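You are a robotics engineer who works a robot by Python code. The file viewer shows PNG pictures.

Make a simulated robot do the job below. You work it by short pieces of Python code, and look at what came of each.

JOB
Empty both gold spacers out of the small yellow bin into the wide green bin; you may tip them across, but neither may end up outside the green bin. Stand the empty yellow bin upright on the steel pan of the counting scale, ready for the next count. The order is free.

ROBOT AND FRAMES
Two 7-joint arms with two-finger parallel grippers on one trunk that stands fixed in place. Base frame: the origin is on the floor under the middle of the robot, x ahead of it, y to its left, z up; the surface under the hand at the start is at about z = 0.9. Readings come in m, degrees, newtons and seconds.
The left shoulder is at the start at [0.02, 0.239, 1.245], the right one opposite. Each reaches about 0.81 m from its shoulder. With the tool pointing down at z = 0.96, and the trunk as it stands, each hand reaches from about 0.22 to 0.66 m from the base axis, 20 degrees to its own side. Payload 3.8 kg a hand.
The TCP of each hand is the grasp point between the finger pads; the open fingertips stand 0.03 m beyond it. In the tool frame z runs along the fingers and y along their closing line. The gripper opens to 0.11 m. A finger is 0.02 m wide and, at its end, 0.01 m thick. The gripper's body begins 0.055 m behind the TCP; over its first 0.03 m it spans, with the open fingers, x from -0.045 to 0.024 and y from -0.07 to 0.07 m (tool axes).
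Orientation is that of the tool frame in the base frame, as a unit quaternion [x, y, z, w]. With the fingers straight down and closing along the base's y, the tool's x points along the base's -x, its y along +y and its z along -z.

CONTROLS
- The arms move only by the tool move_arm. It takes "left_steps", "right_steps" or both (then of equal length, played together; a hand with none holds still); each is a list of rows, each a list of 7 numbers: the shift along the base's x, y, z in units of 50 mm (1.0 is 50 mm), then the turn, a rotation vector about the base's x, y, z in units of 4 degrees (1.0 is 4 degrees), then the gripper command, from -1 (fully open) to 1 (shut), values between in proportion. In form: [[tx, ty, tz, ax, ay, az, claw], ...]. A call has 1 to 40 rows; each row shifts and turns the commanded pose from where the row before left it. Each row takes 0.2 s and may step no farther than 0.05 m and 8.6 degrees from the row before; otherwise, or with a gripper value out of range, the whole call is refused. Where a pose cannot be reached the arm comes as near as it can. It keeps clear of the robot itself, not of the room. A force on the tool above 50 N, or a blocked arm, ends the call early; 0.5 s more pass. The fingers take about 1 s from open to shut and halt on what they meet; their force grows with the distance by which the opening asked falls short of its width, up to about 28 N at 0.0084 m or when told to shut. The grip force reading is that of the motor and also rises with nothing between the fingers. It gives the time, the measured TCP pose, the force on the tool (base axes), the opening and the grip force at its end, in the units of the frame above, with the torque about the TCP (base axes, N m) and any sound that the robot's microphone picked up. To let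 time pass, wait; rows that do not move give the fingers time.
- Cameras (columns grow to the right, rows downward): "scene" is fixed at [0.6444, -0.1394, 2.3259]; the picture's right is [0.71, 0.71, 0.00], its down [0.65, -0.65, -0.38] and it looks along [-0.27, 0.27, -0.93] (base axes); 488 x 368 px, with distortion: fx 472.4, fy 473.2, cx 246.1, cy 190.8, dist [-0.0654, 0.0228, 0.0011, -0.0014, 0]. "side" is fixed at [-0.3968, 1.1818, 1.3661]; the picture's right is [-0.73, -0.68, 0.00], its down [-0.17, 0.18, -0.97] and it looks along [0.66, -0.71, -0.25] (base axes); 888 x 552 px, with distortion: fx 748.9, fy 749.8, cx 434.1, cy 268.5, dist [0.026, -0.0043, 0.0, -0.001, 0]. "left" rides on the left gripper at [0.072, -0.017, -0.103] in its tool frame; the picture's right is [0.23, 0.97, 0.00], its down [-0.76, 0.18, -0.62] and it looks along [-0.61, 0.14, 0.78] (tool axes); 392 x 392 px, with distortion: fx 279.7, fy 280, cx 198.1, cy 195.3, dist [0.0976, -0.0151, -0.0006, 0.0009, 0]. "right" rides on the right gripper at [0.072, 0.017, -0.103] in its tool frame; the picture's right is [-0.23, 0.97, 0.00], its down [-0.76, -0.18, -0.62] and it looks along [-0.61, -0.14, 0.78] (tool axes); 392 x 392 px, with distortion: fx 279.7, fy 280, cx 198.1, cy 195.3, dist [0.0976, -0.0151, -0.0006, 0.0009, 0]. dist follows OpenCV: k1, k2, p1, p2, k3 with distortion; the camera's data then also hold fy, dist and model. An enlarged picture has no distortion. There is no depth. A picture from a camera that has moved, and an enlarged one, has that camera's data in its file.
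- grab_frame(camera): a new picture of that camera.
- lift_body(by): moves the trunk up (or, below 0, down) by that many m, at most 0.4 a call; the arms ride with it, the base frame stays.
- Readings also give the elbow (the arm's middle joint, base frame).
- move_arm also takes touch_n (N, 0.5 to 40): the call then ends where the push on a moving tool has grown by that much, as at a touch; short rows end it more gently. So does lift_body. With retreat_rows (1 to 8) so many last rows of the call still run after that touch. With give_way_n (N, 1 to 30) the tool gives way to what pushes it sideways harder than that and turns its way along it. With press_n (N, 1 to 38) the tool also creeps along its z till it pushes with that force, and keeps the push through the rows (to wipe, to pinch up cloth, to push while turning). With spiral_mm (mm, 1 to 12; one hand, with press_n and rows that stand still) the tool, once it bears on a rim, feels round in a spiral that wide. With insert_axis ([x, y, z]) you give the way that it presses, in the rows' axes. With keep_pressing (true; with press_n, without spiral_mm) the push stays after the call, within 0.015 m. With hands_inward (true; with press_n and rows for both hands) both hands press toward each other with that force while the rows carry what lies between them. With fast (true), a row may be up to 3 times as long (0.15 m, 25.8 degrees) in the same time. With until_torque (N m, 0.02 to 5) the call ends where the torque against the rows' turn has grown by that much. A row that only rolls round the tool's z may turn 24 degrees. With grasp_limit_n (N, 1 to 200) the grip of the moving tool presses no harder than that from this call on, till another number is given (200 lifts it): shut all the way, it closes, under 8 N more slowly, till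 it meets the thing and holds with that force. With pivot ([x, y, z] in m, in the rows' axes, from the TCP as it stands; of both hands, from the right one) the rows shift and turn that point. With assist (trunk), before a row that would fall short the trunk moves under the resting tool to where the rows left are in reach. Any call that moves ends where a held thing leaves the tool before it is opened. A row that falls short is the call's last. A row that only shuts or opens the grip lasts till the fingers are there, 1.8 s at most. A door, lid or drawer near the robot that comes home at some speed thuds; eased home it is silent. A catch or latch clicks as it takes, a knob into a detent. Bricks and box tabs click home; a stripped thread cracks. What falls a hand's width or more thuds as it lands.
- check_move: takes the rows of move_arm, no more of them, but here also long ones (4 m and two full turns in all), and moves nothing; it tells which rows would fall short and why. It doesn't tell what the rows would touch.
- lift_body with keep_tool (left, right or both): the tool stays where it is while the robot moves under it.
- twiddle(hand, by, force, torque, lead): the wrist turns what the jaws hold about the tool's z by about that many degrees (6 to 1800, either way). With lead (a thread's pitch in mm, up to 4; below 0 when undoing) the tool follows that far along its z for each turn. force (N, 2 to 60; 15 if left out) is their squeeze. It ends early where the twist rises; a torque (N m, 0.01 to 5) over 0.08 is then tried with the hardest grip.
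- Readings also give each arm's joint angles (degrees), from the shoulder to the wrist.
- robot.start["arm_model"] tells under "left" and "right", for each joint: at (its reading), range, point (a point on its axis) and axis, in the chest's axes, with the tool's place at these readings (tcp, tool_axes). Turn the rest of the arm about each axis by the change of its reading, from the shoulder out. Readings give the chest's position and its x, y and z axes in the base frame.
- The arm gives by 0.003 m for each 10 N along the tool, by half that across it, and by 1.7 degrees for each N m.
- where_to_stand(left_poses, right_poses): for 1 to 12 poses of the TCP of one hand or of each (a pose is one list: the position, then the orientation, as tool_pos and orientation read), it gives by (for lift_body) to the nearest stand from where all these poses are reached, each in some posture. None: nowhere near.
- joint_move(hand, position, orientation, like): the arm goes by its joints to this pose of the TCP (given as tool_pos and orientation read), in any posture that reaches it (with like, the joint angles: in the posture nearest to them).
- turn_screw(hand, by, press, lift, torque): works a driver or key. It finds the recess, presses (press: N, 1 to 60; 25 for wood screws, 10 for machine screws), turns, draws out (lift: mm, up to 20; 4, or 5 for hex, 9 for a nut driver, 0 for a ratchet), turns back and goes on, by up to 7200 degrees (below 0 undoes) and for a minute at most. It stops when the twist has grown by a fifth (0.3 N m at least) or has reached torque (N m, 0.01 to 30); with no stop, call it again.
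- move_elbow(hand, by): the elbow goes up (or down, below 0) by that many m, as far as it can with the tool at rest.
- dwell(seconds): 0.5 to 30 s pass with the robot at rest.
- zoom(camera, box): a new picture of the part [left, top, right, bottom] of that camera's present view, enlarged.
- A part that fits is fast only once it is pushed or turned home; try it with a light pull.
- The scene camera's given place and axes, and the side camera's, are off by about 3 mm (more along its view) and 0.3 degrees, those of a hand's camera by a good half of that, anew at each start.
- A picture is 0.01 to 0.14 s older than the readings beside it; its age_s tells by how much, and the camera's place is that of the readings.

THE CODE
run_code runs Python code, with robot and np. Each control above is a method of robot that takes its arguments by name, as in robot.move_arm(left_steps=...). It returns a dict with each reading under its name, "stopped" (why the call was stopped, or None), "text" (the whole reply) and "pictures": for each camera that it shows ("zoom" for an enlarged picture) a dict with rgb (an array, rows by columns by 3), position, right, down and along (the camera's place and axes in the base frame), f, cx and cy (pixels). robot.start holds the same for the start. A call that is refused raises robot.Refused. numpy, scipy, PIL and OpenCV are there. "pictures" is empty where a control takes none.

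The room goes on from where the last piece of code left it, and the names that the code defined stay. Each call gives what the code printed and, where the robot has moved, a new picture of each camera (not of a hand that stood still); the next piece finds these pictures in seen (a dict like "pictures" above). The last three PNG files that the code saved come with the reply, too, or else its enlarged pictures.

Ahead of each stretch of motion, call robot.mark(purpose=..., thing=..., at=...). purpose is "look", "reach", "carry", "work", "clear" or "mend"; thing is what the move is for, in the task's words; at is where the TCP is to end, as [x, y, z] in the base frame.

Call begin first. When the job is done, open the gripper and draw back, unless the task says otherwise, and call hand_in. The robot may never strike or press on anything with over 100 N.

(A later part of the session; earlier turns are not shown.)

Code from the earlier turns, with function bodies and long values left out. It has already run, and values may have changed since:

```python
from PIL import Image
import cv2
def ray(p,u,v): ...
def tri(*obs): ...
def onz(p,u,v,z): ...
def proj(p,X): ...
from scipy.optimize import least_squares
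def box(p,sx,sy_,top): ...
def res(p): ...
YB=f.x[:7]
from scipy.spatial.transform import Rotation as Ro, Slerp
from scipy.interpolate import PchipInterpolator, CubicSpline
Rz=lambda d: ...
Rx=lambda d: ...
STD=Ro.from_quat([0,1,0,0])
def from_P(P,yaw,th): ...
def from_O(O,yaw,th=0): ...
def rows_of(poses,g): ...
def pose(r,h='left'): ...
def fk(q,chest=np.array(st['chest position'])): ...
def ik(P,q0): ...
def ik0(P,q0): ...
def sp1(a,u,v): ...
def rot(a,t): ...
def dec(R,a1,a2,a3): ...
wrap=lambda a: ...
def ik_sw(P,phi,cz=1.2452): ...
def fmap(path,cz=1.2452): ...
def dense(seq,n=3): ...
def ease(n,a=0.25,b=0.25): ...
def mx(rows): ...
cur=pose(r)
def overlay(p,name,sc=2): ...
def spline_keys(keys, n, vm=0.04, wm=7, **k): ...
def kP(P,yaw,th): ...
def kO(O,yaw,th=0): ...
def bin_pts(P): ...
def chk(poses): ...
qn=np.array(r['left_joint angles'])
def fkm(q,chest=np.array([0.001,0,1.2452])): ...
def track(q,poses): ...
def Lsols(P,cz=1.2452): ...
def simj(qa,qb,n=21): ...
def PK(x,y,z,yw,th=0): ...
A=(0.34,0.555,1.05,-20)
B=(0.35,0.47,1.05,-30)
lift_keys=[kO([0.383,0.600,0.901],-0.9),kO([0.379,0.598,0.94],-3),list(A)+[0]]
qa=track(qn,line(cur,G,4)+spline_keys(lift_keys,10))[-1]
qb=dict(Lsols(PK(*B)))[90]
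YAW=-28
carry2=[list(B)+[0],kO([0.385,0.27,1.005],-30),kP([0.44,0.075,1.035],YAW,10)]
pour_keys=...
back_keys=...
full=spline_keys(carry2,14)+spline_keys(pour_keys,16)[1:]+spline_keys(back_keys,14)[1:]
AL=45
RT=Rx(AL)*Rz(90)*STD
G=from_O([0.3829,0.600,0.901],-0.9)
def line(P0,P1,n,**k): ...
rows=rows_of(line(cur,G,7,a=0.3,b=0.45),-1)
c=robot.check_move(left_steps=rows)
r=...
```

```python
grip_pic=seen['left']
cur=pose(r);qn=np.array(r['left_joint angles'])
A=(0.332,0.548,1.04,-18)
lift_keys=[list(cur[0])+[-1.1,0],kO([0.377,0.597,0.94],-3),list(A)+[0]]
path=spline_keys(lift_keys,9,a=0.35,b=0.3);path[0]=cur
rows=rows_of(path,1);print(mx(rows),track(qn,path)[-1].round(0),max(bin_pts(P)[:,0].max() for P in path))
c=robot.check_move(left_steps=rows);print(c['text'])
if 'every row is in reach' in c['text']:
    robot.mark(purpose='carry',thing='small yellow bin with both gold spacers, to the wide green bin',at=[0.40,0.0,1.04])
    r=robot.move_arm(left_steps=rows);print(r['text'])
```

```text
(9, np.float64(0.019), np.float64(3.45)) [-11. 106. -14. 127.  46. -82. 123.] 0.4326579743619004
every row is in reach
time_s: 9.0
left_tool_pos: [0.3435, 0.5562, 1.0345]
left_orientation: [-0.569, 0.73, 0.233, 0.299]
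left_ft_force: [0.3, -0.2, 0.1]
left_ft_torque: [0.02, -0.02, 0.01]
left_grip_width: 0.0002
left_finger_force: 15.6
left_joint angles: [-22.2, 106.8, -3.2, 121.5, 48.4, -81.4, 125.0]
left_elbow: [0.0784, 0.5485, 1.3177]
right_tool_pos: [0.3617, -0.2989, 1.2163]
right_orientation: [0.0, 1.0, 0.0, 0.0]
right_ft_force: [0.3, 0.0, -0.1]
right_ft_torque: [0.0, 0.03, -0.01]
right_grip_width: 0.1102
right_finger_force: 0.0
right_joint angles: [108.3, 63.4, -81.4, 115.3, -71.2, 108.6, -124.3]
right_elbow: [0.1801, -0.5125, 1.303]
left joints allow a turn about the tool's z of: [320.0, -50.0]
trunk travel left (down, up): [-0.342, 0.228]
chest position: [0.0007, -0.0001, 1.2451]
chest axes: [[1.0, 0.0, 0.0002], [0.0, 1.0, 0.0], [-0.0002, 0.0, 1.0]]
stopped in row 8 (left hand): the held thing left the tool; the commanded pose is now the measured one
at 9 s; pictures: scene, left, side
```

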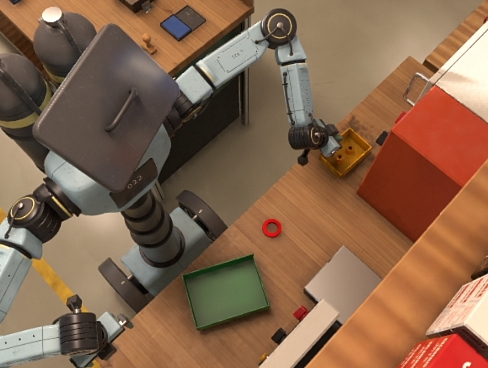

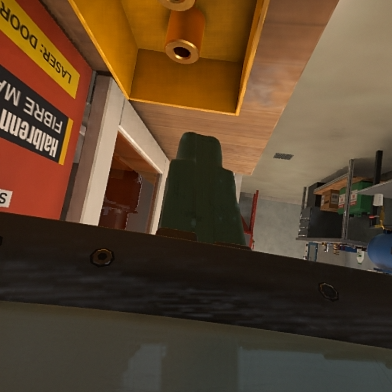

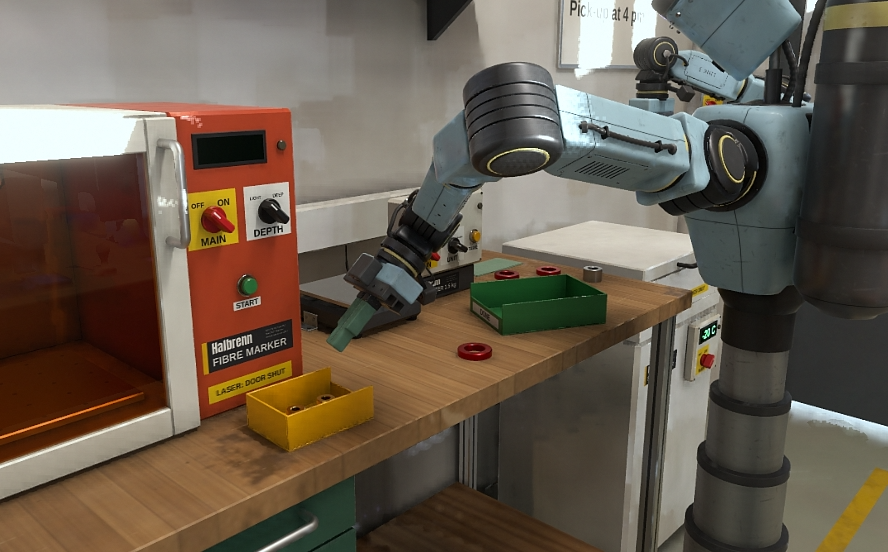

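```python
cur=pose(r);qn=np.array(r['left_joint angles'])
z1=robot.zoom(camera='side',box=[220,340,400,470])['pictures']['zoom']
z2=robot.zoom(camera='scene',box=[305,115,390,190])['pictures']['zoom']
z3=robot.zoom(camera='left',box=[60,0,290,200])['pictures']['zoom']
for P in path: print(P[0].round(4),(P[1]*RT.inv()).as_euler('zyx',degrees=True).round(1))
print([k for k in r.keys()])
```

```text
[0.3809 0.5837 0.9371] [-1.2 -0.  -0.1]
[0.3805 0.5836 0.9432] [-1.3  0.   0. ]
[0.3789 0.5827 0.9595] [-1.9  0.   0. ]
[0.3757 0.5807 0.9781] [-3.2  0.  -0. ]
[0.3707 0.5774 0.9943] [-5.  0. -0.]
[0.3638 0.5724 1.0092] [-7.4  0.   0. ]
[0.3551 0.5658 1.0223] [-10.3   0.   -0. ]
[0.3447 0.5579 1.0326] [-13.8   0.   -0. ]
[0.3356 0.5508 1.0384] [-16.8   0.    0. ]
[0.332 0.548 1.04 ] [-18.   0.  -0.]
['stopped', 'text', 'time_s', 'left_tool_pos', 'left_orientation', 'left_ft_force', 'left_ft_torque', 'left_grip_width', 'left_finger_force', 'left_joint angles', 'left_elbow', 'right_tool_pos', 'right_orientation', 'right_ft_force', 'right_ft_torque', 'right_grip_width', 'right_finger_force', 'right_joint angles', 'right_elbow', "left joints allow a turn about the tool's z of", 'trunk travel left (down, up)', 'chest position', 'chest axes', 'stopped in row 8 (left hand)', 'pictures']
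at 9 s; pictures: 042_zoom.png, 043_zoom.png, 044_zoom.png
```

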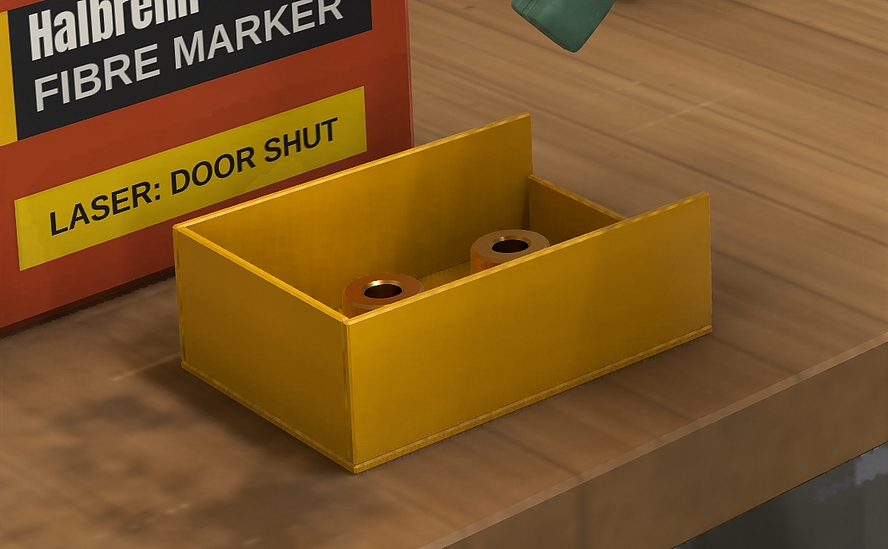

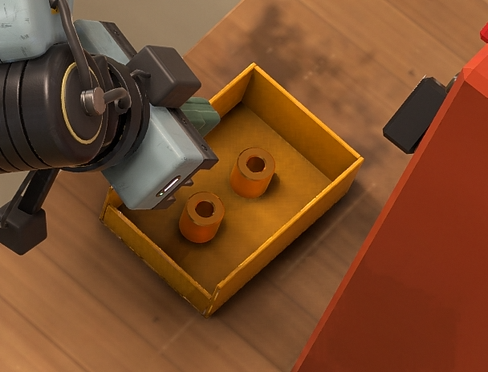

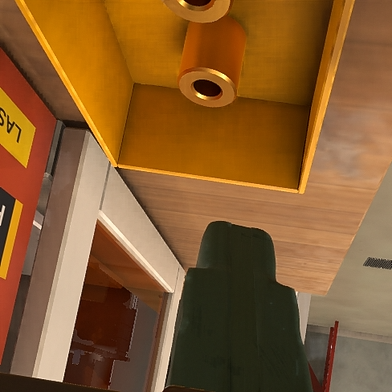

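```python
obs=[(0,-1,1,1,347,322),(0,1,1,1,172,226),(0,1,-1,1,527,113),(0,-1,-1,1,708,193),(0,-1,1,0,355,474),(0,1,1,0,181,366),(0,-1,-1,0,711,332),
(1,-1,1,1,253,63),(1,1,1,1,363,159),(1,1,-1,1,218,290),(1,1,-1,0,207,317),(1,-1,-1,0,100,219)]
cams=[z1,z2];offs=[np.array([10.31,-0.21]),np.array([-5.99,-0.37])]
def res2(p):
    pp_=np.r_[p,YB[3:]];return np.concatenate([proj(cams[c],box(pp_,a,b,t))+offs[c]-[u,v] for c,a,b,t,u,v in obs])
f=least_squares(res2,YB[:3],x_scale=.01);print(f.x.round(4),np.degrees(f.x[2]).round(2),np.abs(f.fun).max().round(1),(f.x-YB[:3]).round(4))
YB2=np.r_[f.x,YB[3:]]
for a in(-1,1): print(proj(z3,box(YB2,a,1,1)).round(1))
TB=np.array([0,-0.001,0.035])
yw2=float(np.degrees(f.x[2]))
G=from_O([f.x[0]-0.0007,f.x[1],0.901],yw2);print(G[0])
for Bp in [(0.35,0.55,1.025,-10),(0.36,0.555,1.02,-7),(0.365,0.56,1.015,-5),(0.376,0.565,1.01,yw2)]:
    print(Bp)
    for ph,q in Lsols(PK(*Bp)):
        if ph<85: continue
        Ps,tl=simj(qn,q,9);qg=track(q,line(PK(*Bp),G,10))[-1]
        print('  ',ph,q.round(0),Ps.min(0).round(3),Ps.max(0).round(3),np.abs(tl[:,:2]).max().round(1),qg.round(0))
```

```text
[ 0.3777  0.5985 -0.0506] -2.9 1.9 [-0.0059 -0.0022 -0.034 ]
[299.8 195.6]
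[112.7 169.3]
[0.37691074 0.59752633 0.936     ]
(0.35, 0.55, 1.025, -10)
   85 [ 45.  85. -60. 119.  39. -99. 115.] [0.318 0.55  1.022] [0.35  0.585 1.037] 0.6 [ 41.  75. -63.  98.  34. -90. 117.]
   90 [  19.   82.  -30.  119.   36. -102.  111.] [0.33  0.55  1.025] [0.35  0.576 1.036] 0.9 [ 20.  70. -35.  98.  26. -94. 109.]
   95 [   9.   78.  -18.  119.   33. -104.  107.] [0.336 0.55  1.025] [0.35  0.572 1.036] 1.1 [ 14.  66. -25.  98.  22. -96. 105.]
   100 [   5.   74.  -11.  119.   30. -107.  104.] [0.339 0.55  1.025] [0.35  0.571 1.036] 1.4 [ 11.  63. -20.  98.  19. -97. 102.]
   105 [   3.   70.   -6.  119.   26. -109.   99.] [0.342 0.55  1.025] [0.35  0.57  1.036] 1.7 [  9.  61. -16.  98.  16. -98.  99.]
   110 [   2.   66.   -3.  119.   23. -111.   95.] [0.345 0.55  1.025] [0.35  0.57  1.036] 2.1 [  8.  58. -12.  98.  14. -99.  96.]
   115 [   1.   62.    0.  119.   19. -112.   91.] [0.345 0.55  1.025] [0.35  0.57  1.037] 2.5 [   7.   55.   -9.   98.   11. -100.   93.]
   120 [   2.   58.    3.  119.   15. -113.   86.] [0.345 0.55  1.025] [0.351 0.57  1.038] 3.1 [   7.   52.   -5.   98.    7. -100.   89.]
(0.36, 0.555, 1.02, -7)
   85 [  57.   83.  -71.  115.   40. -100.  116.] [0.314 0.555 1.013] [0.36  0.593 1.037] 1.5 [ 51.  76. -75.  98.  36. -88. 119.]
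   90 [  33.   81.  -44.  115.   37. -102.  113.] [0.325 0.555 1.019] [0.36  0.588 1.037] 0.8 [ 29.  73. -48.  98.  30. -92. 113.]
   95 [  20.   77.  -29.  115.   34. -105.  109.] [0.332 0.555 1.02 ] [0.36  0.584 1.036] 1.2 [ 19.  69. -33.  98.  26. -95. 109.]
   100 [  13.   74.  -20.  115.   30. -107.  105.] [0.337 0.555 1.02 ] [0.36  0.582 1.036] 1.6 [ 14.  66. -25.  98.  22. -96. 105.]
   105 [  10.   70.  -13.  115.   26. -109.  101.] [0.34  0.555 1.02 ] [0.36  0.581 1.037] 2.0 [ 11.  63. -19.  98.  18. -98. 101.]
   110 [   8.   66.   -8.  115.   22. -111.   97.] [0.344 0.555 1.02 ] [0.36  0.58  1.037] 2.5 [  9.  60. -14.  98.  15. -99.  98.]
   115 [   7.   62.   -5.  115.   18. -113.   93.] [0.345 0.555 1.02 ] [0.36  0.58  1.038] 3.0 [  8.  56. -10.  98.  12. -99.  94.]
   120 [   6.   58.   -1.  115.   14. -114.   88.] [0.345 0.555 1.02 ] [0.36  0.58  1.039] 3.5 [   7.   53.   -6.   98.    8. -100.   91.]
(0.365, 0.56, 1.015, -5)
   85 [  58.   81.  -73.  113.   40. -100.  117.] [0.314 0.557 1.007] [0.365 0.597 1.036] 1.8 [ 53.  76. -77.  98.  36. -88. 120.]
   90 [  37.   79.  -49.  113.   37. -103.  114.] [0.324 0.557 1.013] [0.365 0.594 1.036] 1.1 [ 33.  74. -53.  98.  31. -91. 115.]
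   95 [  24.   76.  -34.  113.   34. -105.  110.] [0.331 0.557 1.015] [0.365 0.591 1.036] 1.3 [ 21.  71. -37.  98.  27. -94. 110.]
   100 [  17.   73.  -24.  113.   30. -107.  106.] [0.336 0.557 1.015] [0.365 0.589 1.036] 1.7 [ 15.  67. -28.  98.  23. -96. 106.]
   105 [  13.   69.  -17.  113.   26. -109.  102.] [0.34  0.557 1.015] [0.365 0.588 1.037] 2.1 [ 12.  64. -21.  98.  20. -97. 102.]
   110 [  10.   65.  -11.  113.   22. -111.   98.] [0.343 0.557 1.015] [0.365 0.587 1.037] 2.6 [  9.  61. -16.  98.  16. -98.  99.]
   115 [   9.   61.   -7.  113.   18. -113.   94.] [0.345 0.557 1.015] [0.365 0.587 1.038] 3.2 [  8.  57. -11.  98.  13. -99.  95.]
   120 [   8.   57.   -3.  113.   14. -114.   89.] [0.345 0.557 1.015] [0.365 0.587 1.039] 3.8 [   7.   54.   -7.   98.    9. -100.   91.]
(0.376, 0.565, 1.01, -2.90082650829346)
   85 [  62.   79.  -77.  109.   41. -100.  118.] [0.313 0.557 0.999] [0.376 0.603 1.035] 2.5 [ 56.  77. -81.  98.  37. -87. 120.]
   90 [  45.   78.  -56.  109.   37. -102.  114.] [0.322 0.557 1.006] [0.376 0.602 1.036] 1.4 [ 39.  75. -60.  98.  33. -90. 116.]
   95 [  32.   75.  -41.  109.   34. -105.  111.] [0.329 0.557 1.009] [0.376 0.6   1.036] 1.5 [ 27.  72. -45.  98.  29. -93. 112.]
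   100 [  24.   72.  -30.  109.   30. -107.  107.] [0.334 0.557 1.01 ] [0.376 0.598 1.037] 1.7 [ 19.  69. -33.  98.  26. -95. 109.]
   105 [  19.   68.  -22.  109.   26. -109.  103.] [0.339 0.557 1.01 ] [0.376 0.597 1.037] 2.2 [ 14.  66. -25.  98.  22. -96. 105.]
   110 [  16.   65.  -16.  109.   22. -111.   99.] [0.343 0.557 1.01 ] [0.376 0.597 1.038] 2.8 [ 11.  62. -19.  98.  18. -98. 101.]
   115 [  14.   61.  -11.  109.   18. -112.   95.] [0.345 0.557 1.01 ] [0.376 0.596 1.039] 3.4 [  8.  59. -13.  98.  14. -99.  97.]
   120 [  12.   57.   -7.  109.   13. -113.   91.] [0.345 0.557 1.01 ] [0.376 0.597 1.04 ] 4.0 [   7.   55.   -8.   98.   10. -100.   93.]
at 9 s; pictures: none, as the robot has not moved
```

```python
Bp=PK(0.354,0.553,1.023,-9);sol=dict(Lsols(Bp));qb=(sol[90]*0.75+sol[95]*0.25);print(qb.round(0))
robot.mark(purpose='mend',thing='small yellow bin: grip it anew after the slip',at=[float(x) for x in G[0]])
r=robot.joint_move(hand='left',position=[float(x) for x in Bp[0]],orientation=[float(x) for x in Bp[1].as_quat()],like=[float(x) for x in qb])
print(r['text'])
if r['stopped'] is None and r['left_joint angles'][1]<90:
    PRE=(G[0]+Rz(yw2).apply([0,-0.025,0.055]),G[1])
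    rows=rows_of(line(pose(r),PRE,6,a=0.3,b=0.3),-1);print(mx(rows))
    r=robot.move_arm(left_steps=rows);print(PRE[0]);print(r['text'])
```

```text
[  21.   81.  -32.  118.   36. -102.  111.]
time_s: 10.9
left_tool_pos: [0.3539, 0.5527, 1.0232]
left_orientation: [-0.599, 0.703, 0.247, 0.292]
left_ft_force: [-0.4, -0.8, -0.3]
left_ft_torque: [-0.01, -0.01, -0.01]
left_grip_width: 0.0002
left_finger_force: 15.2
left_joint angles: [18.3, 79.9, -28.6, 117.6, 34.9, -102.9, 109.7]
left_elbow: [0.0667, 0.5533, 1.1874]
right_tool_pos: [0.362, -0.2989, 1.2163]
right_orientation: [0.0, 1.0, 0.0, 0.0]
right_ft_force: [-0.1, -0.3, -0.3]
right_ft_torque: [0.01, 0.0, 0.03]
right_grip_width: 0.1102
right_finger_force: 0.0
right_joint angles: [108.7, 63.4, -81.9, 115.3, -71.1, 108.4, -124.4]
right_elbow: [0.1795, -0.5124, 1.3048]
trunk travel left (down, up): [-0.342, 0.228]
chest position: [0.001, -0.0, 1.245]
chest axes: [[1.0, 0.0, -0.0001], [0.0, 1.0, -0.0001], [0.0001, 0.0001, 1.0]]
(6, np.float64(0.0091), np.float64(1.32))
[0.37564556 0.57255836 0.991     ]
time_s: 12.3
left_tool_pos: [0.3767, 0.5723, 0.9902]
left_orientation: [-0.638, 0.67, 0.263, 0.274]
left_ft_force: [0.4, -0.7, -0.2]
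left_ft_torque: [0.0, -0.01, 0.02]
left_grip_width: 0.1097
left_finger_force: 0.0
left_joint angles: [24.0, 71.8, -33.0, 106.1, 29.8, -103.7, 108.2]
left_elbow: [0.0916, 0.5391, 1.1473]
right_tool_pos: [0.3619, -0.2989, 1.2163]
right_orientation: [0.0, 1.0, 0.0, 0.0]
right_ft_force: [-0.8, 0.1, -0.7]
right_ft_torque: [-0.01, -0.01, -0.01]
right_grip_width: 0.1102
right_finger_force: 0.1
right_joint angles: [108.8, 63.4, -81.9, 115.2, -71.0, 108.5, -124.4]
right_elbow: [0.1779, -0.5178, 1.3033]
left joints allow a turn about the tool's z of: [290.0, -160.0]
trunk travel left (down, up): [-0.342, 0.228]
chest position: [0.0003, -0.0004, 1.2437]
chest axes: [[1.0, 0.0, 0.0], [0.0, 1.0, 0.0], [0.0, 0.0, 1.0]]
at 12 s; pictures: scene, left, side
```

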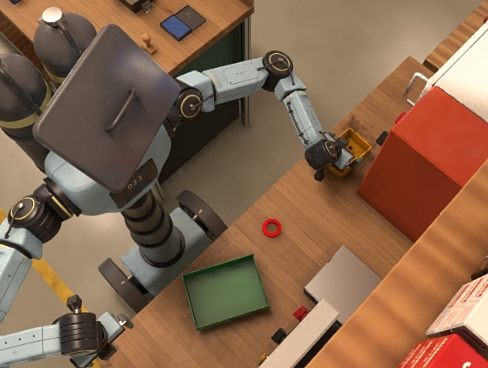

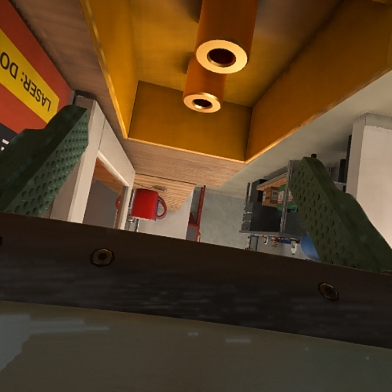

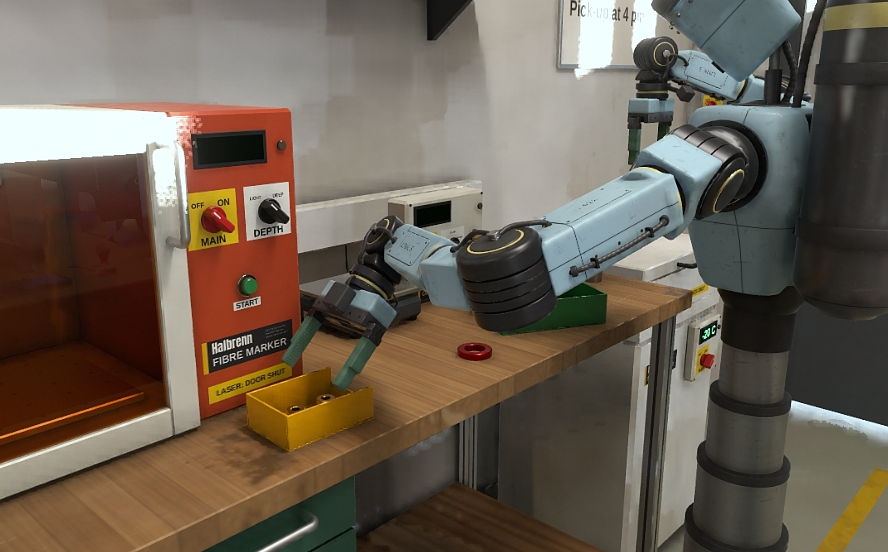

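```python
cur=pose(r);qn=np.array(r['left_joint angles'])
YB=YB2
za=robot.zoom(camera='left',box=[70,40,330,220])['pictures']['zoom'];overlay(za,'a.png',3)
YAW=-28
carry_keys=[list(G[0])+[yw2,0],list(G[0]+[-0.003,-0.005,0.045])+[yw2-1,0],kO([0.375,0.49,0.99],-14),kO([0.39,0.27,1.0],-28),kP([0.44,0.075,1.035],YAW,8)]
pour_keys=[carry_keys[-1],kP([0.422,0.0,1.008],YAW,45),kP([0.412,-0.025,0.972],YAW,85),kP([0.411,-0.027,0.948],YAW,110),kP([0.411,-0.027,0.95],YAW,128)]
back_keys=[pour_keys[-1],kP([0.43,0.02,1.01],-32,105),kP([0.53,0.16,1.04],-55,50),kO([0.64,0.243,1.01],-80,5),kO([0.667,0.249,0.975],-90,0)]
full=[cur]+spline_keys(carry_keys,16)+spline_keys(pour_keys,11)[1:]+spline_keys(back_keys,11)[1:]
print(chk(full))
```

```text
every row is in reach
at 12 s; pictures: scene, side, a.png
```

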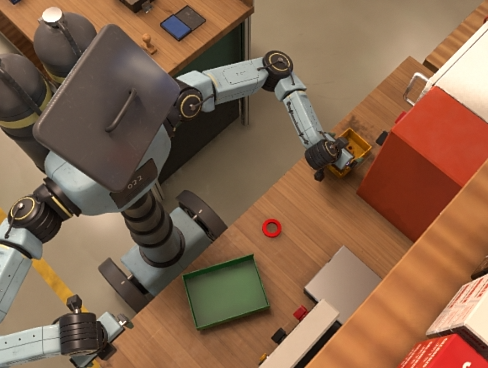

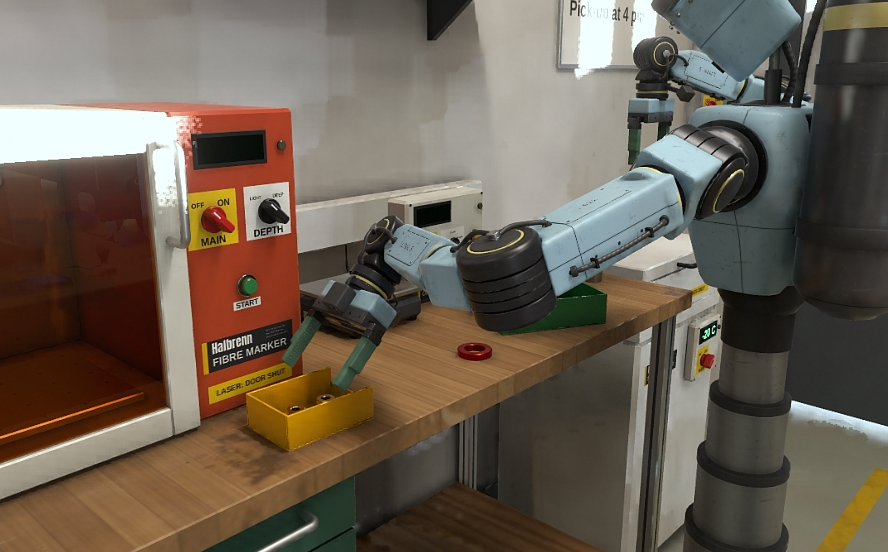

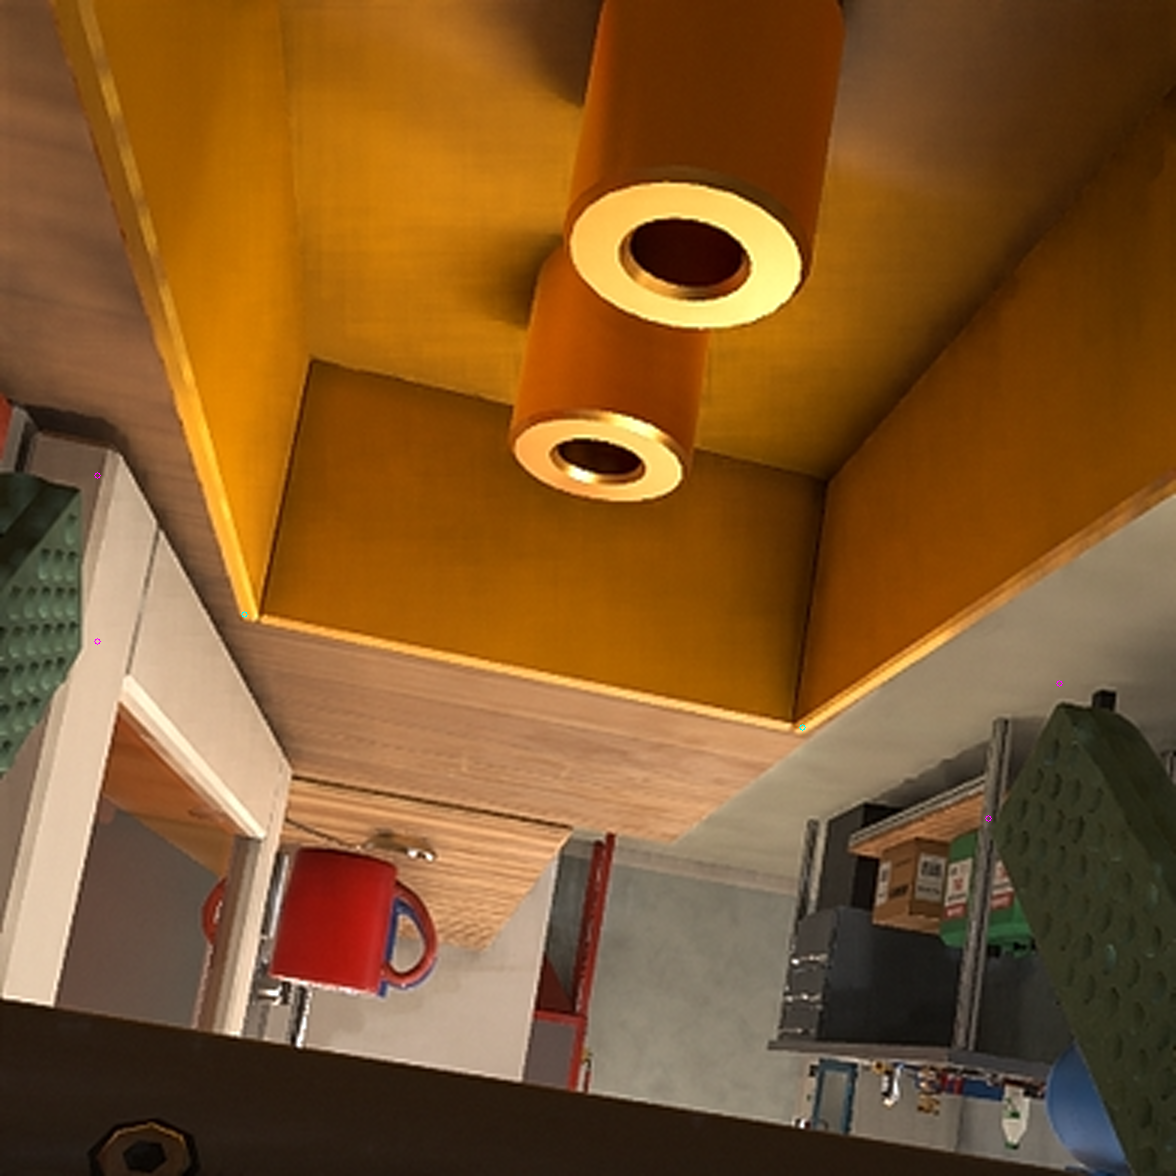

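```python
rows=rows_of(line(cur,G,6,a=0.3,b=0.45),-1)
r=robot.move_arm(left_steps=rows);print(G[0],r['stopped'],r['left_tool_pos'],r['left_ft_force'])
if r['stopped'] is None and np.linalg.norm(r['left_ft_force'])<3.5 and np.linalg.norm(np.array(r['left_tool_pos'])-G[0])<0.003:
    r=robot.move_arm(left_steps=[[0,0,0,0,0,0,1]]*2);print(r['left_grip_width'],r['left_finger_force'],r.get('left_mean force'))
    grip_pic=robot.grab_frame(camera='left')['pictures']['left'];GP=pose(r)
    if r['left_grip_width']>0.09:
        robot.mark(purpose='carry',thing='small yellow bin with both gold spacers, to the wide green bin',at=[float(x) for x in carry_keys[-1][:3]])
        rows=rows_of(line(GP,(GP[0]+[0,0,0.02],GP[1]),4,a=.4,b=.4),1)+[[0,0,0,0,0,0,1]]*2
        r=robot.move_arm(left_steps=rows)
print(r['text'])
```

```text
[0.37691074 0.59752633 0.936     ] None [0.3756, 0.5972, 0.9359] [0.4, 0.1, 0.2]
0.0995 28.3 [0.0, 0.14, 0.02]
time_s: 16.1
left_tool_pos: [0.3755, 0.5982, 0.958]
left_orientation: [-0.635, 0.669, 0.266, 0.28]
left_ft_force: [-0.1, 0.3, -1.6]
left_mean force: [-0.2, -0.05, -1.38]
left_ft_torque: [0.04, -0.02, 0.0]
left_grip_width: 0.0995
left_finger_force: 27.6
left_joint angles: [20.6, 71.3, -33.6, 100.3, 27.3, -96.6, 108.0]
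left_elbow: [0.0839, 0.5386, 1.1415]
right_tool_pos: [0.362, -0.2988, 1.2162]
right_orientation: [0.0, 1.0, 0.0, 0.0]
right_ft_force: [-1.0, -0.7, 0.2]
right_mean force: [0.16, 0.34, 0.28]
right_ft_torque: [-0.01, 0.0, 0.02]
right_grip_width: 0.1102
right_finger_force: 0.0
right_joint angles: [108.8, 63.4, -81.9, 115.2, -71.0, 108.5, -124.4]
right_elbow: [0.1779, -0.5178, 1.3033]
left joints allow a turn about the tool's z of: [290.0, -360.0]
trunk travel left (down, up): [-0.342, 0.228]
chest position: [0.0004, -0.0003, 1.2437]
chest axes: [[1.0, 0.0, -0.0001], [0.0, 1.0, -0.0001], [0.0001, 0.0001, 1.0]]
at 16 s; pictures: scene, left, side
```

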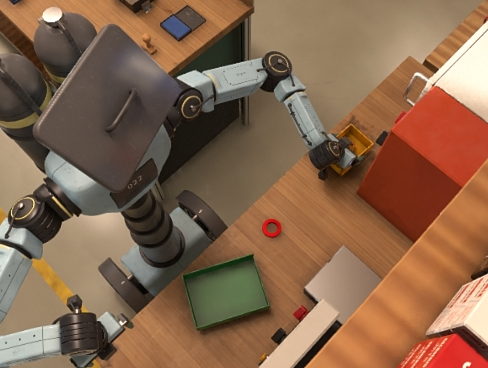

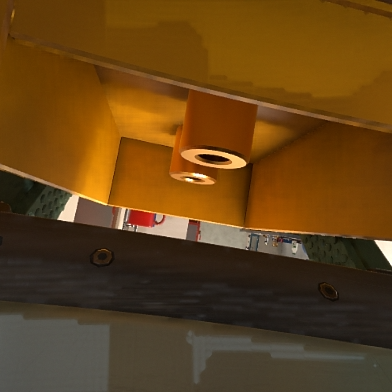

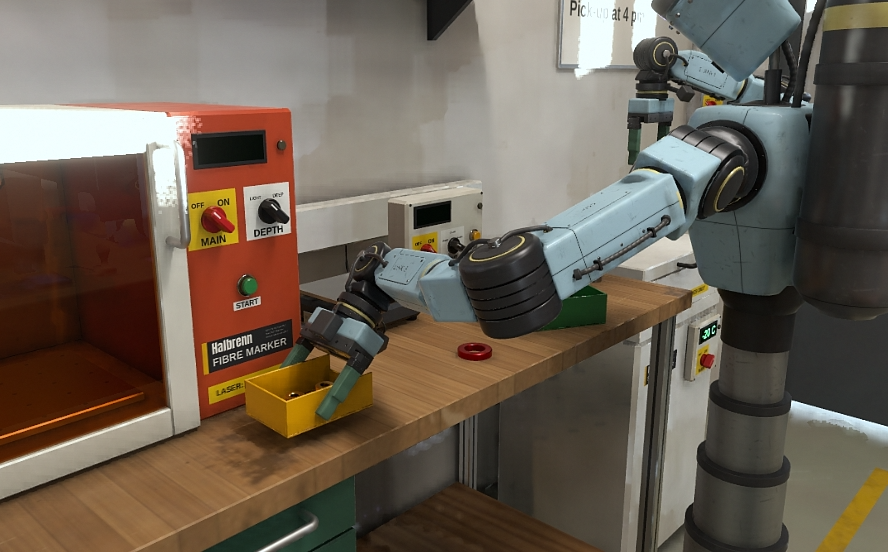

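```python
def shift(a,b,boxs):
    out=[]
    for (l,t,rr,bb) in boxs:
        A_=cv2.resize(a['rgb'][t-8:bb+8,l-8:rr+8],None,fx=4,fy=4,interpolation=cv2.INTER_CUBIC)[32:-32,32:-32]
        B_=cv2.resize(b['rgb'][t-8:bb+8,l-8:rr+8],None,fx=4,fy=4,interpolation=cv2.INTER_CUBIC)
        m=cv2.matchTemplate(B_,A_,cv2.TM_CCOEFF_NORMED);_,v,_,loc=cv2.minMaxLoc(m);out.append(((loc[0]-32)/4,(loc[1]-32)/4,round(v,2)))
    return out
BX=[(175,140,255,188),(95,190,130,212),(230,210,265,232),(9,20,60,60)]
print(shift(grip_pic,seen['left'],BX))
Image.fromarray(np.hstack([grip_pic['rgb'],seen['left']['rgb']])).resize((1568,784)).save('a.png')
z=robot.zoom(camera='side',box=[220,300,420,460])['pictures']['zoom'];Image.fromarray(z['rgb']).save('b.png')
```

```text
[(0.0, 0.0, 1.0), (0.25, -1.25, 0.84), (0.0, 0.0, 0.97), (0.0, 0.0, 0.78)]
at 16 s; pictures: a.png, b.png
```

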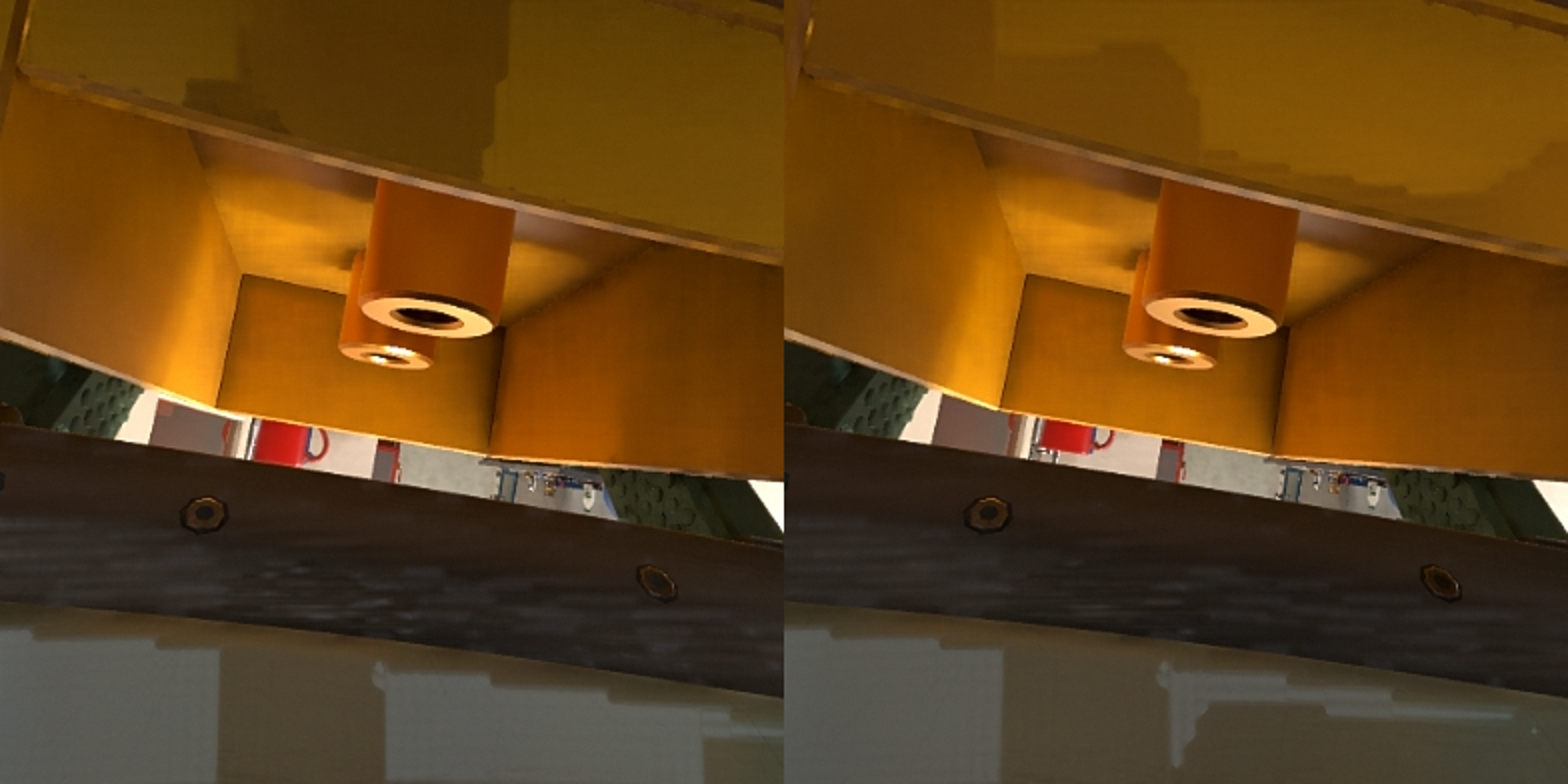

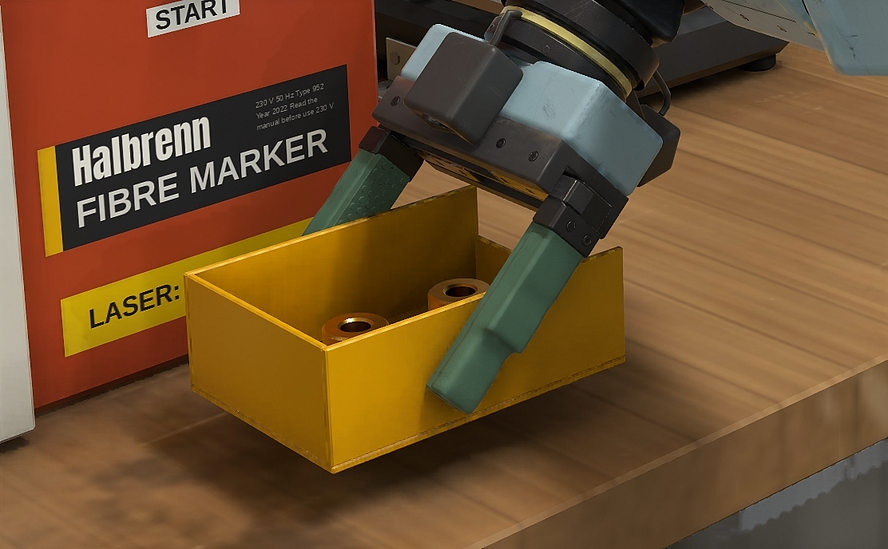

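```python
cur=pose(r);qn=np.array(r['left_joint angles'])
carry_keys=[list(cur[0])+[yw2,0],kO([0.372,0.55,0.952],-8),kO([0.378,0.42,0.975],-22),kO([0.39,0.27,0.985],-30),kP([0.44,0.055,1.034],YAW,0)]
path=spline_keys(carry_keys,24,a=.25,b=.25);path[0]=cur
rows=rows_of(path,1);print(mx(rows),max(bin_pts(P)[:,0].max() for P in path if P[0][1]>0.42),path[-1][0])
c=robot.check_move(left_steps=rows);print(c['text'])
if 'every row is in reach' in c['text']:
    robot.mark(purpose='carry',thing='small yellow bin with both gold spacers, to the wide green bin',at=[float(x) for x in path[-1][0]])
    r=robot.move_arm(left_steps=rows);print(r['text'])
```

```text
(24, np.float64(0.0332), np.float64(3.26)) 0.4477729863169099 [ 0.40676141 -0.00751269  1.02      ]
every row is in reach
time_s: 21.4
left_tool_pos: [0.407, -0.0063, 1.0196]
left_orientation: [-0.474, 0.792, 0.197, 0.329]
left_ft_force: [-0.3, 0.6, -2.2]
left_ft_torque: [0.01, 0.01, 0.02]
left_grip_width: 0.0995
left_finger_force: 28.0
left_joint angles: [99.7, -12.5, -116.3, 85.4, 84.7, -104.4, 156.6]
left_elbow: [0.3278, 0.1442, 1.2855]
right_tool_pos: [0.362, -0.2989, 1.2162]
right_orientation: [0.0, 1.0, 0.0, 0.0]
right_ft_force: [0.0, -0.2, -0.4]
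right_ft_torque: [0.0, 0.02, -0.01]
right_grip_width: 0.1102
right_finger_force: 0.1
right_joint angles: [108.8, 63.4, -81.8, 115.2, -71.0, 108.5, -124.4]
right_elbow: [0.1779, -0.5178, 1.3033]
left joints allow a turn about the tool's z of: [320.0, -10.0]
trunk travel left (down, up): [-0.342, 0.228]
chest position: [0.0004, -0.0004, 1.2435]
chest axes: [[1.0, 0.0, -0.0001], [0.0, 1.0, 0.0], [0.0001, 0.0, 1.0]]
at 21 s; pictures: scene, left, side
```

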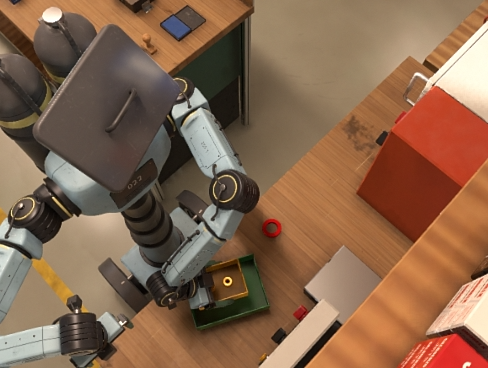

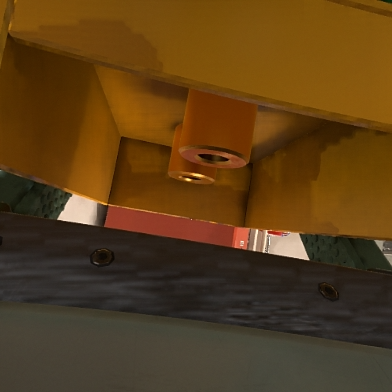

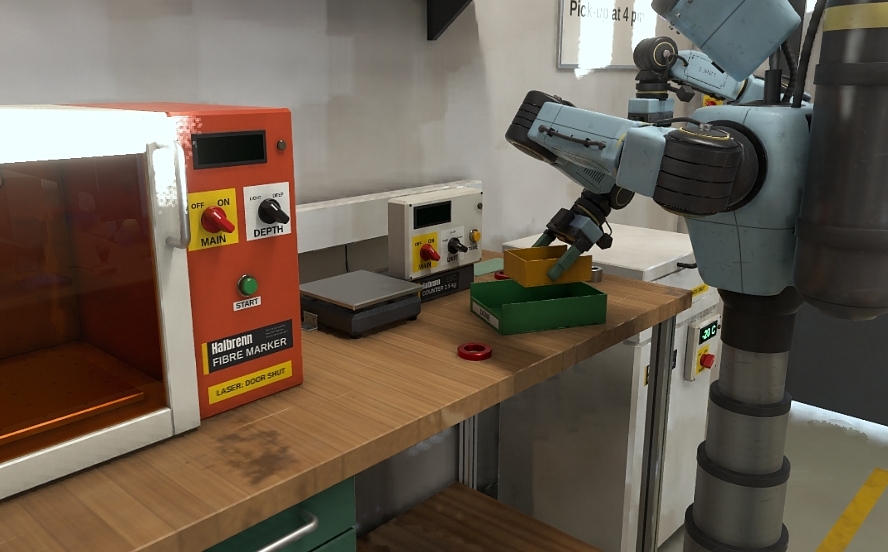

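```python
cur=pose(r);qn=np.array(r['left_joint angles'])
print(shift(grip_pic,seen['left'],BX[:1]))
gc=np.array([0.4235,-0.003]);gh=np.array([0.466,0.885]);gw=np.array([0.885,-0.466])
TH=[0,25,50,75,95,112,125,145]
Pf=PchipInterpolator(TH,[[0.059,1.034],[0.028,1.014],[0.0,0.99],[-0.018,0.965],[-0.024,0.948],[-0.025,0.943],[-0.025,0.948],[-0.025,0.972]])
def pourpose(th):
    s,z=Pf(th);return from_P(list(gc+s*gh)+[z],YAW,th)
ths=PchipInterpolator([0,1,3,14,18,26,28],[0,1.5,11,82,98,122,125])(np.arange(29))
path=[pourpose(t) for t in ths];print(path[0][0],cur[0]);path[0]=cur
def grid(x,y,z,n=7): return np.array(np.meshgrid(np.linspace(*x,n),np.linspace(*y,n),np.linspace(*z,n))).reshape(3,-1).T
HAND=np.vstack([grid((-.01,.01),(.05,.067),(-.055,.03)),grid((-.01,.01),(-.067,-.05),(-.055,.03)),grid((-.025,.025),(-.07,.07),(-.105,-.055)),grid((-.047,0),(-.025,.025),(-.105,-.055)),grid((-.055,.055),(-.055,.055),(-.23,-.15)),grid((.058,.104),(-.04,0),(-.138,-.092))])
def body_pts(P):
    Rb=P[1]*RT.inv();return np.vstack([P[0]+Rb.apply(grid((-.05,.05),(-.07,.07),(0,.049),11)-TB),P[0]+P[1].apply(HAND)])
def dbox(X,l,h): return np.linalg.norm(np.maximum(0,np.maximum(np.array(l)-X,X-np.array(h))),axis=1).min()
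def clear(P):
    X=body_pts(P);Y=np.c_[(X[:,:2]-gc)@gw,(X[:,:2]-gc)@gh,X[:,2]]
    g=min(dbox(Y,[-.078,-.11,.9],[-.075,.11,.959]),dbox(Y,[.075,-.11,.9],[.078,.11,.959]),dbox(Y,[-.078,-.11,.9],[.078,-.107,.959]),dbox(Y,[-.078,.107,.9],[.078,.11,.932]),dbox(Y,[-1,-1,.8],[1,1,.905]))
    return [round(float(v),3) for v in (g,dbox(X,[.579,.16,.9],[.756,.337,.97]),min(dbox(X,[.638,-.12,.9],[.72,.14,1.125]),dbox(X,[.605,-.08,.99],[.64,.11,1.035])),dbox(X,[.46,.518,.9],[.9,1,1.32]))]
print(np.min([clear(P) for P in path],axis=0))
rows=rows_of(path,1)+[[0,0,0,0,0,0,1]]*2;print(mx(rows))
c=robot.check_move(left_steps=rows);print(c['text'])
if 'every row is in reach' in c['text'] and np.min([clear(P) for P in path])>0.012:
    robot.mark(purpose='work',thing='tip both gold spacers from the small yellow bin into the wide green bin',at=[float(x) for x in path[-1][0]])
    r=robot.move_arm(left_steps=rows);print(r['text'])
```

```text
[(-0.25, -0.25, 0.76)]
[ 0.41775541 -0.01329769  1.02      ] [ 0.407  -0.0063  1.0196]
[0.025 0.026 0.052 0.283]
(30, np.float64(0.0133), np.float64(7.16))
every row is in reach
time_s: 27.4
left_tool_pos: [0.4241, 0.0, 1.013]
left_orientation: [-0.396, 0.655, -0.329, -0.552]
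left_ft_force: [0.3, 0.2, -1.2]
left_mean force: [0.03, 0.01, -1.03]
left_ft_torque: [-0.01, -0.02, 0.03]
left_grip_width: 0.0995
left_finger_force: 27.5
left_joint angles: [53.7, 23.5, -64.3, 72.1, 136.2, -76.4, 90.6]
left_elbow: [0.2732, 0.3437, 1.0744]
right_tool_pos: [0.3619, -0.2989, 1.2162]
right_orientation: [0.0, 1.0, 0.0, 0.0]
right_ft_force: [-0.1, 0.3, 0.7]
right_mean force: [-0.4, 0.56, 0.46]
right_ft_torque: [-0.01, -0.02, -0.01]
right_grip_width: 0.1102
right_finger_force: 0.1
right_joint angles: [108.7, 63.4, -81.9, 115.3, -71.1, 108.4, -124.4]
right_elbow: [0.1779, -0.5178, 1.3033]
left joints allow a turn about the tool's z of: [270.0, -90.0]
trunk travel left (down, up): [-0.342, 0.228]
chest position: [0.0003, -0.0004, 1.2442]
chest axes: [[1.0, 0.0, 0.0], [0.0, 1.0, 0.0], [0.0, 0.0, 1.0]]
at 27 s; pictures: scene, left, side
```

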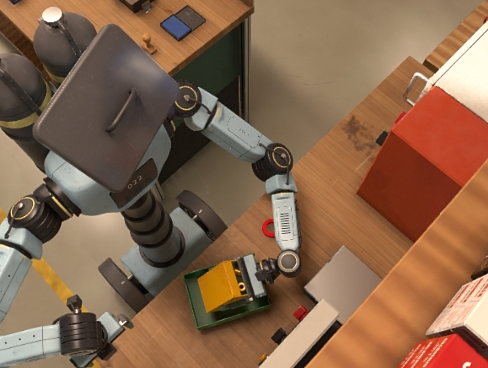

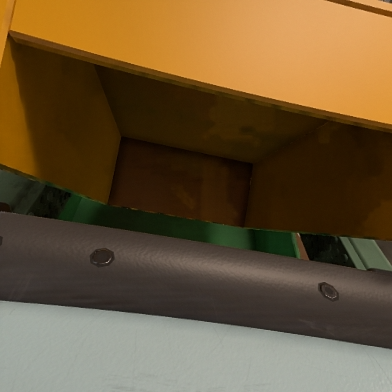

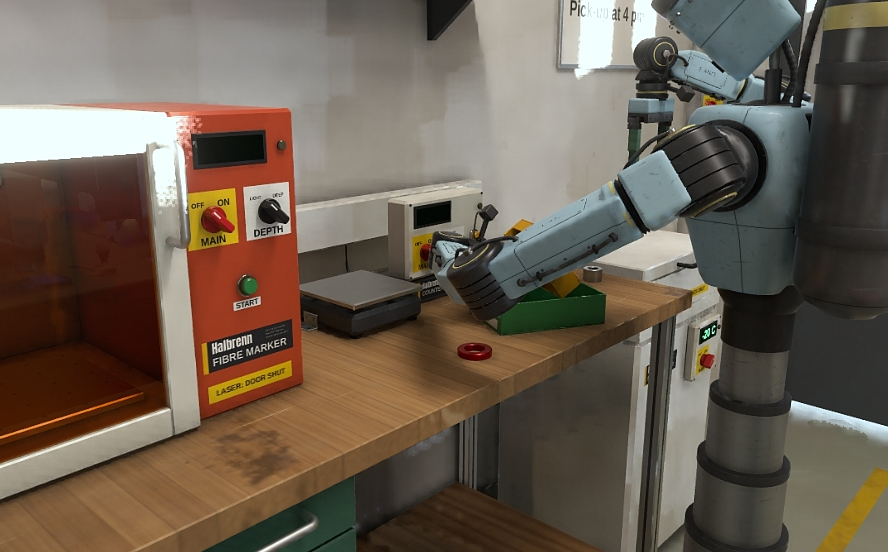

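```python
cur=pose(r);qn=np.array(r['left_joint angles'])
PAN=np.array([0.667,0.249,0.970])
back_keys=[list(cur[0])+[YAW,125],[0.425,0.025,1.06,-31,104],[0.47,0.15,1.085,-52,52],[0.60,0.24,1.055,-81,10],kO(PAN+[0,0,0.012],-90,0)]
path=spline_keys(back_keys,25,a=.16,b=.22);path[0]=cur
rows=rows_of(path,1);print(mx(rows));C=np.array([clear(P) for P in path]);print(C.min(0),C[:,1])
c=robot.check_move(left_steps=rows);print(c['text'])
if 'every row is in reach' in c['text'] and C[:,[0,2,3]].min()>0.02 and C[:,1].min()>0.01:
    robot.mark(purpose='carry',thing='empty yellow bin, upright onto the steel pan of the counting scale',at=[float(x) for x in from_O(PAN,-90)[0]])
    r=robot.move_arm(left_steps=rows);print(r['text'])
    robot.zoom(camera='scene',box=[175,245,285,340]);robot.zoom(camera='side',box=[280,220,470,350]);robot.zoom(camera='scene',box=[285,225,400,335])
```

```text
(25, np.float64(0.0247), np.float64(7.04))
[0.022 0.012 0.037 0.199] [0.025 0.034 0.056 0.086 0.114 0.136 0.15  0.152 0.137 0.118 0.102 0.089
 0.081 0.074 0.063 0.049 0.042 0.041 0.041 0.04  0.039 0.036 0.028 0.02
 0.014 0.012]
every row is in reach
time_s: 33.1
left_tool_pos: [0.6689, 0.2487, 1.0174]
left_orientation: [0.001, 0.925, 0.0, 0.38]
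left_ft_force: [0.0, 0.1, -0.9]
left_ft_torque: [-0.02, 0.02, 0.0]
left_grip_width: 0.0995
left_finger_force: 28.0
left_joint angles: [83.6, 38.0, -95.4, 77.3, 50.4, -48.7, 56.6]
left_elbow: [0.2899, 0.4136, 1.2101]
right_tool_pos: [0.362, -0.2988, 1.2162]
right_orientation: [0.0, 1.0, 0.0, 0.0]
right_ft_force: [0.2, -0.3, -0.3]
right_ft_torque: [0.02, -0.01, 0.0]
right_grip_width: 0.1102
right_finger_force: 0.0
right_joint angles: [109.2, 63.1, -81.6, 114.8, -70.6, 109.0, -124.4]
right_elbow: [0.1798, -0.5115, 1.3008]
left joints allow a turn about the tool's z of: [250.0, -190.0]
trunk travel left (down, up): [-0.342, 0.228]
chest position: [-0.0007, 0.0011, 1.24]
chest axes: [[1.0, 0.0, -0.0001], [0.0, 1.0, -0.0001], [0.0001, 0.0001, 1.0]]
at 33 s; pictures: scene, left, side, 065_zoom.png, 066_zoom.png, 067_zoom.png
```

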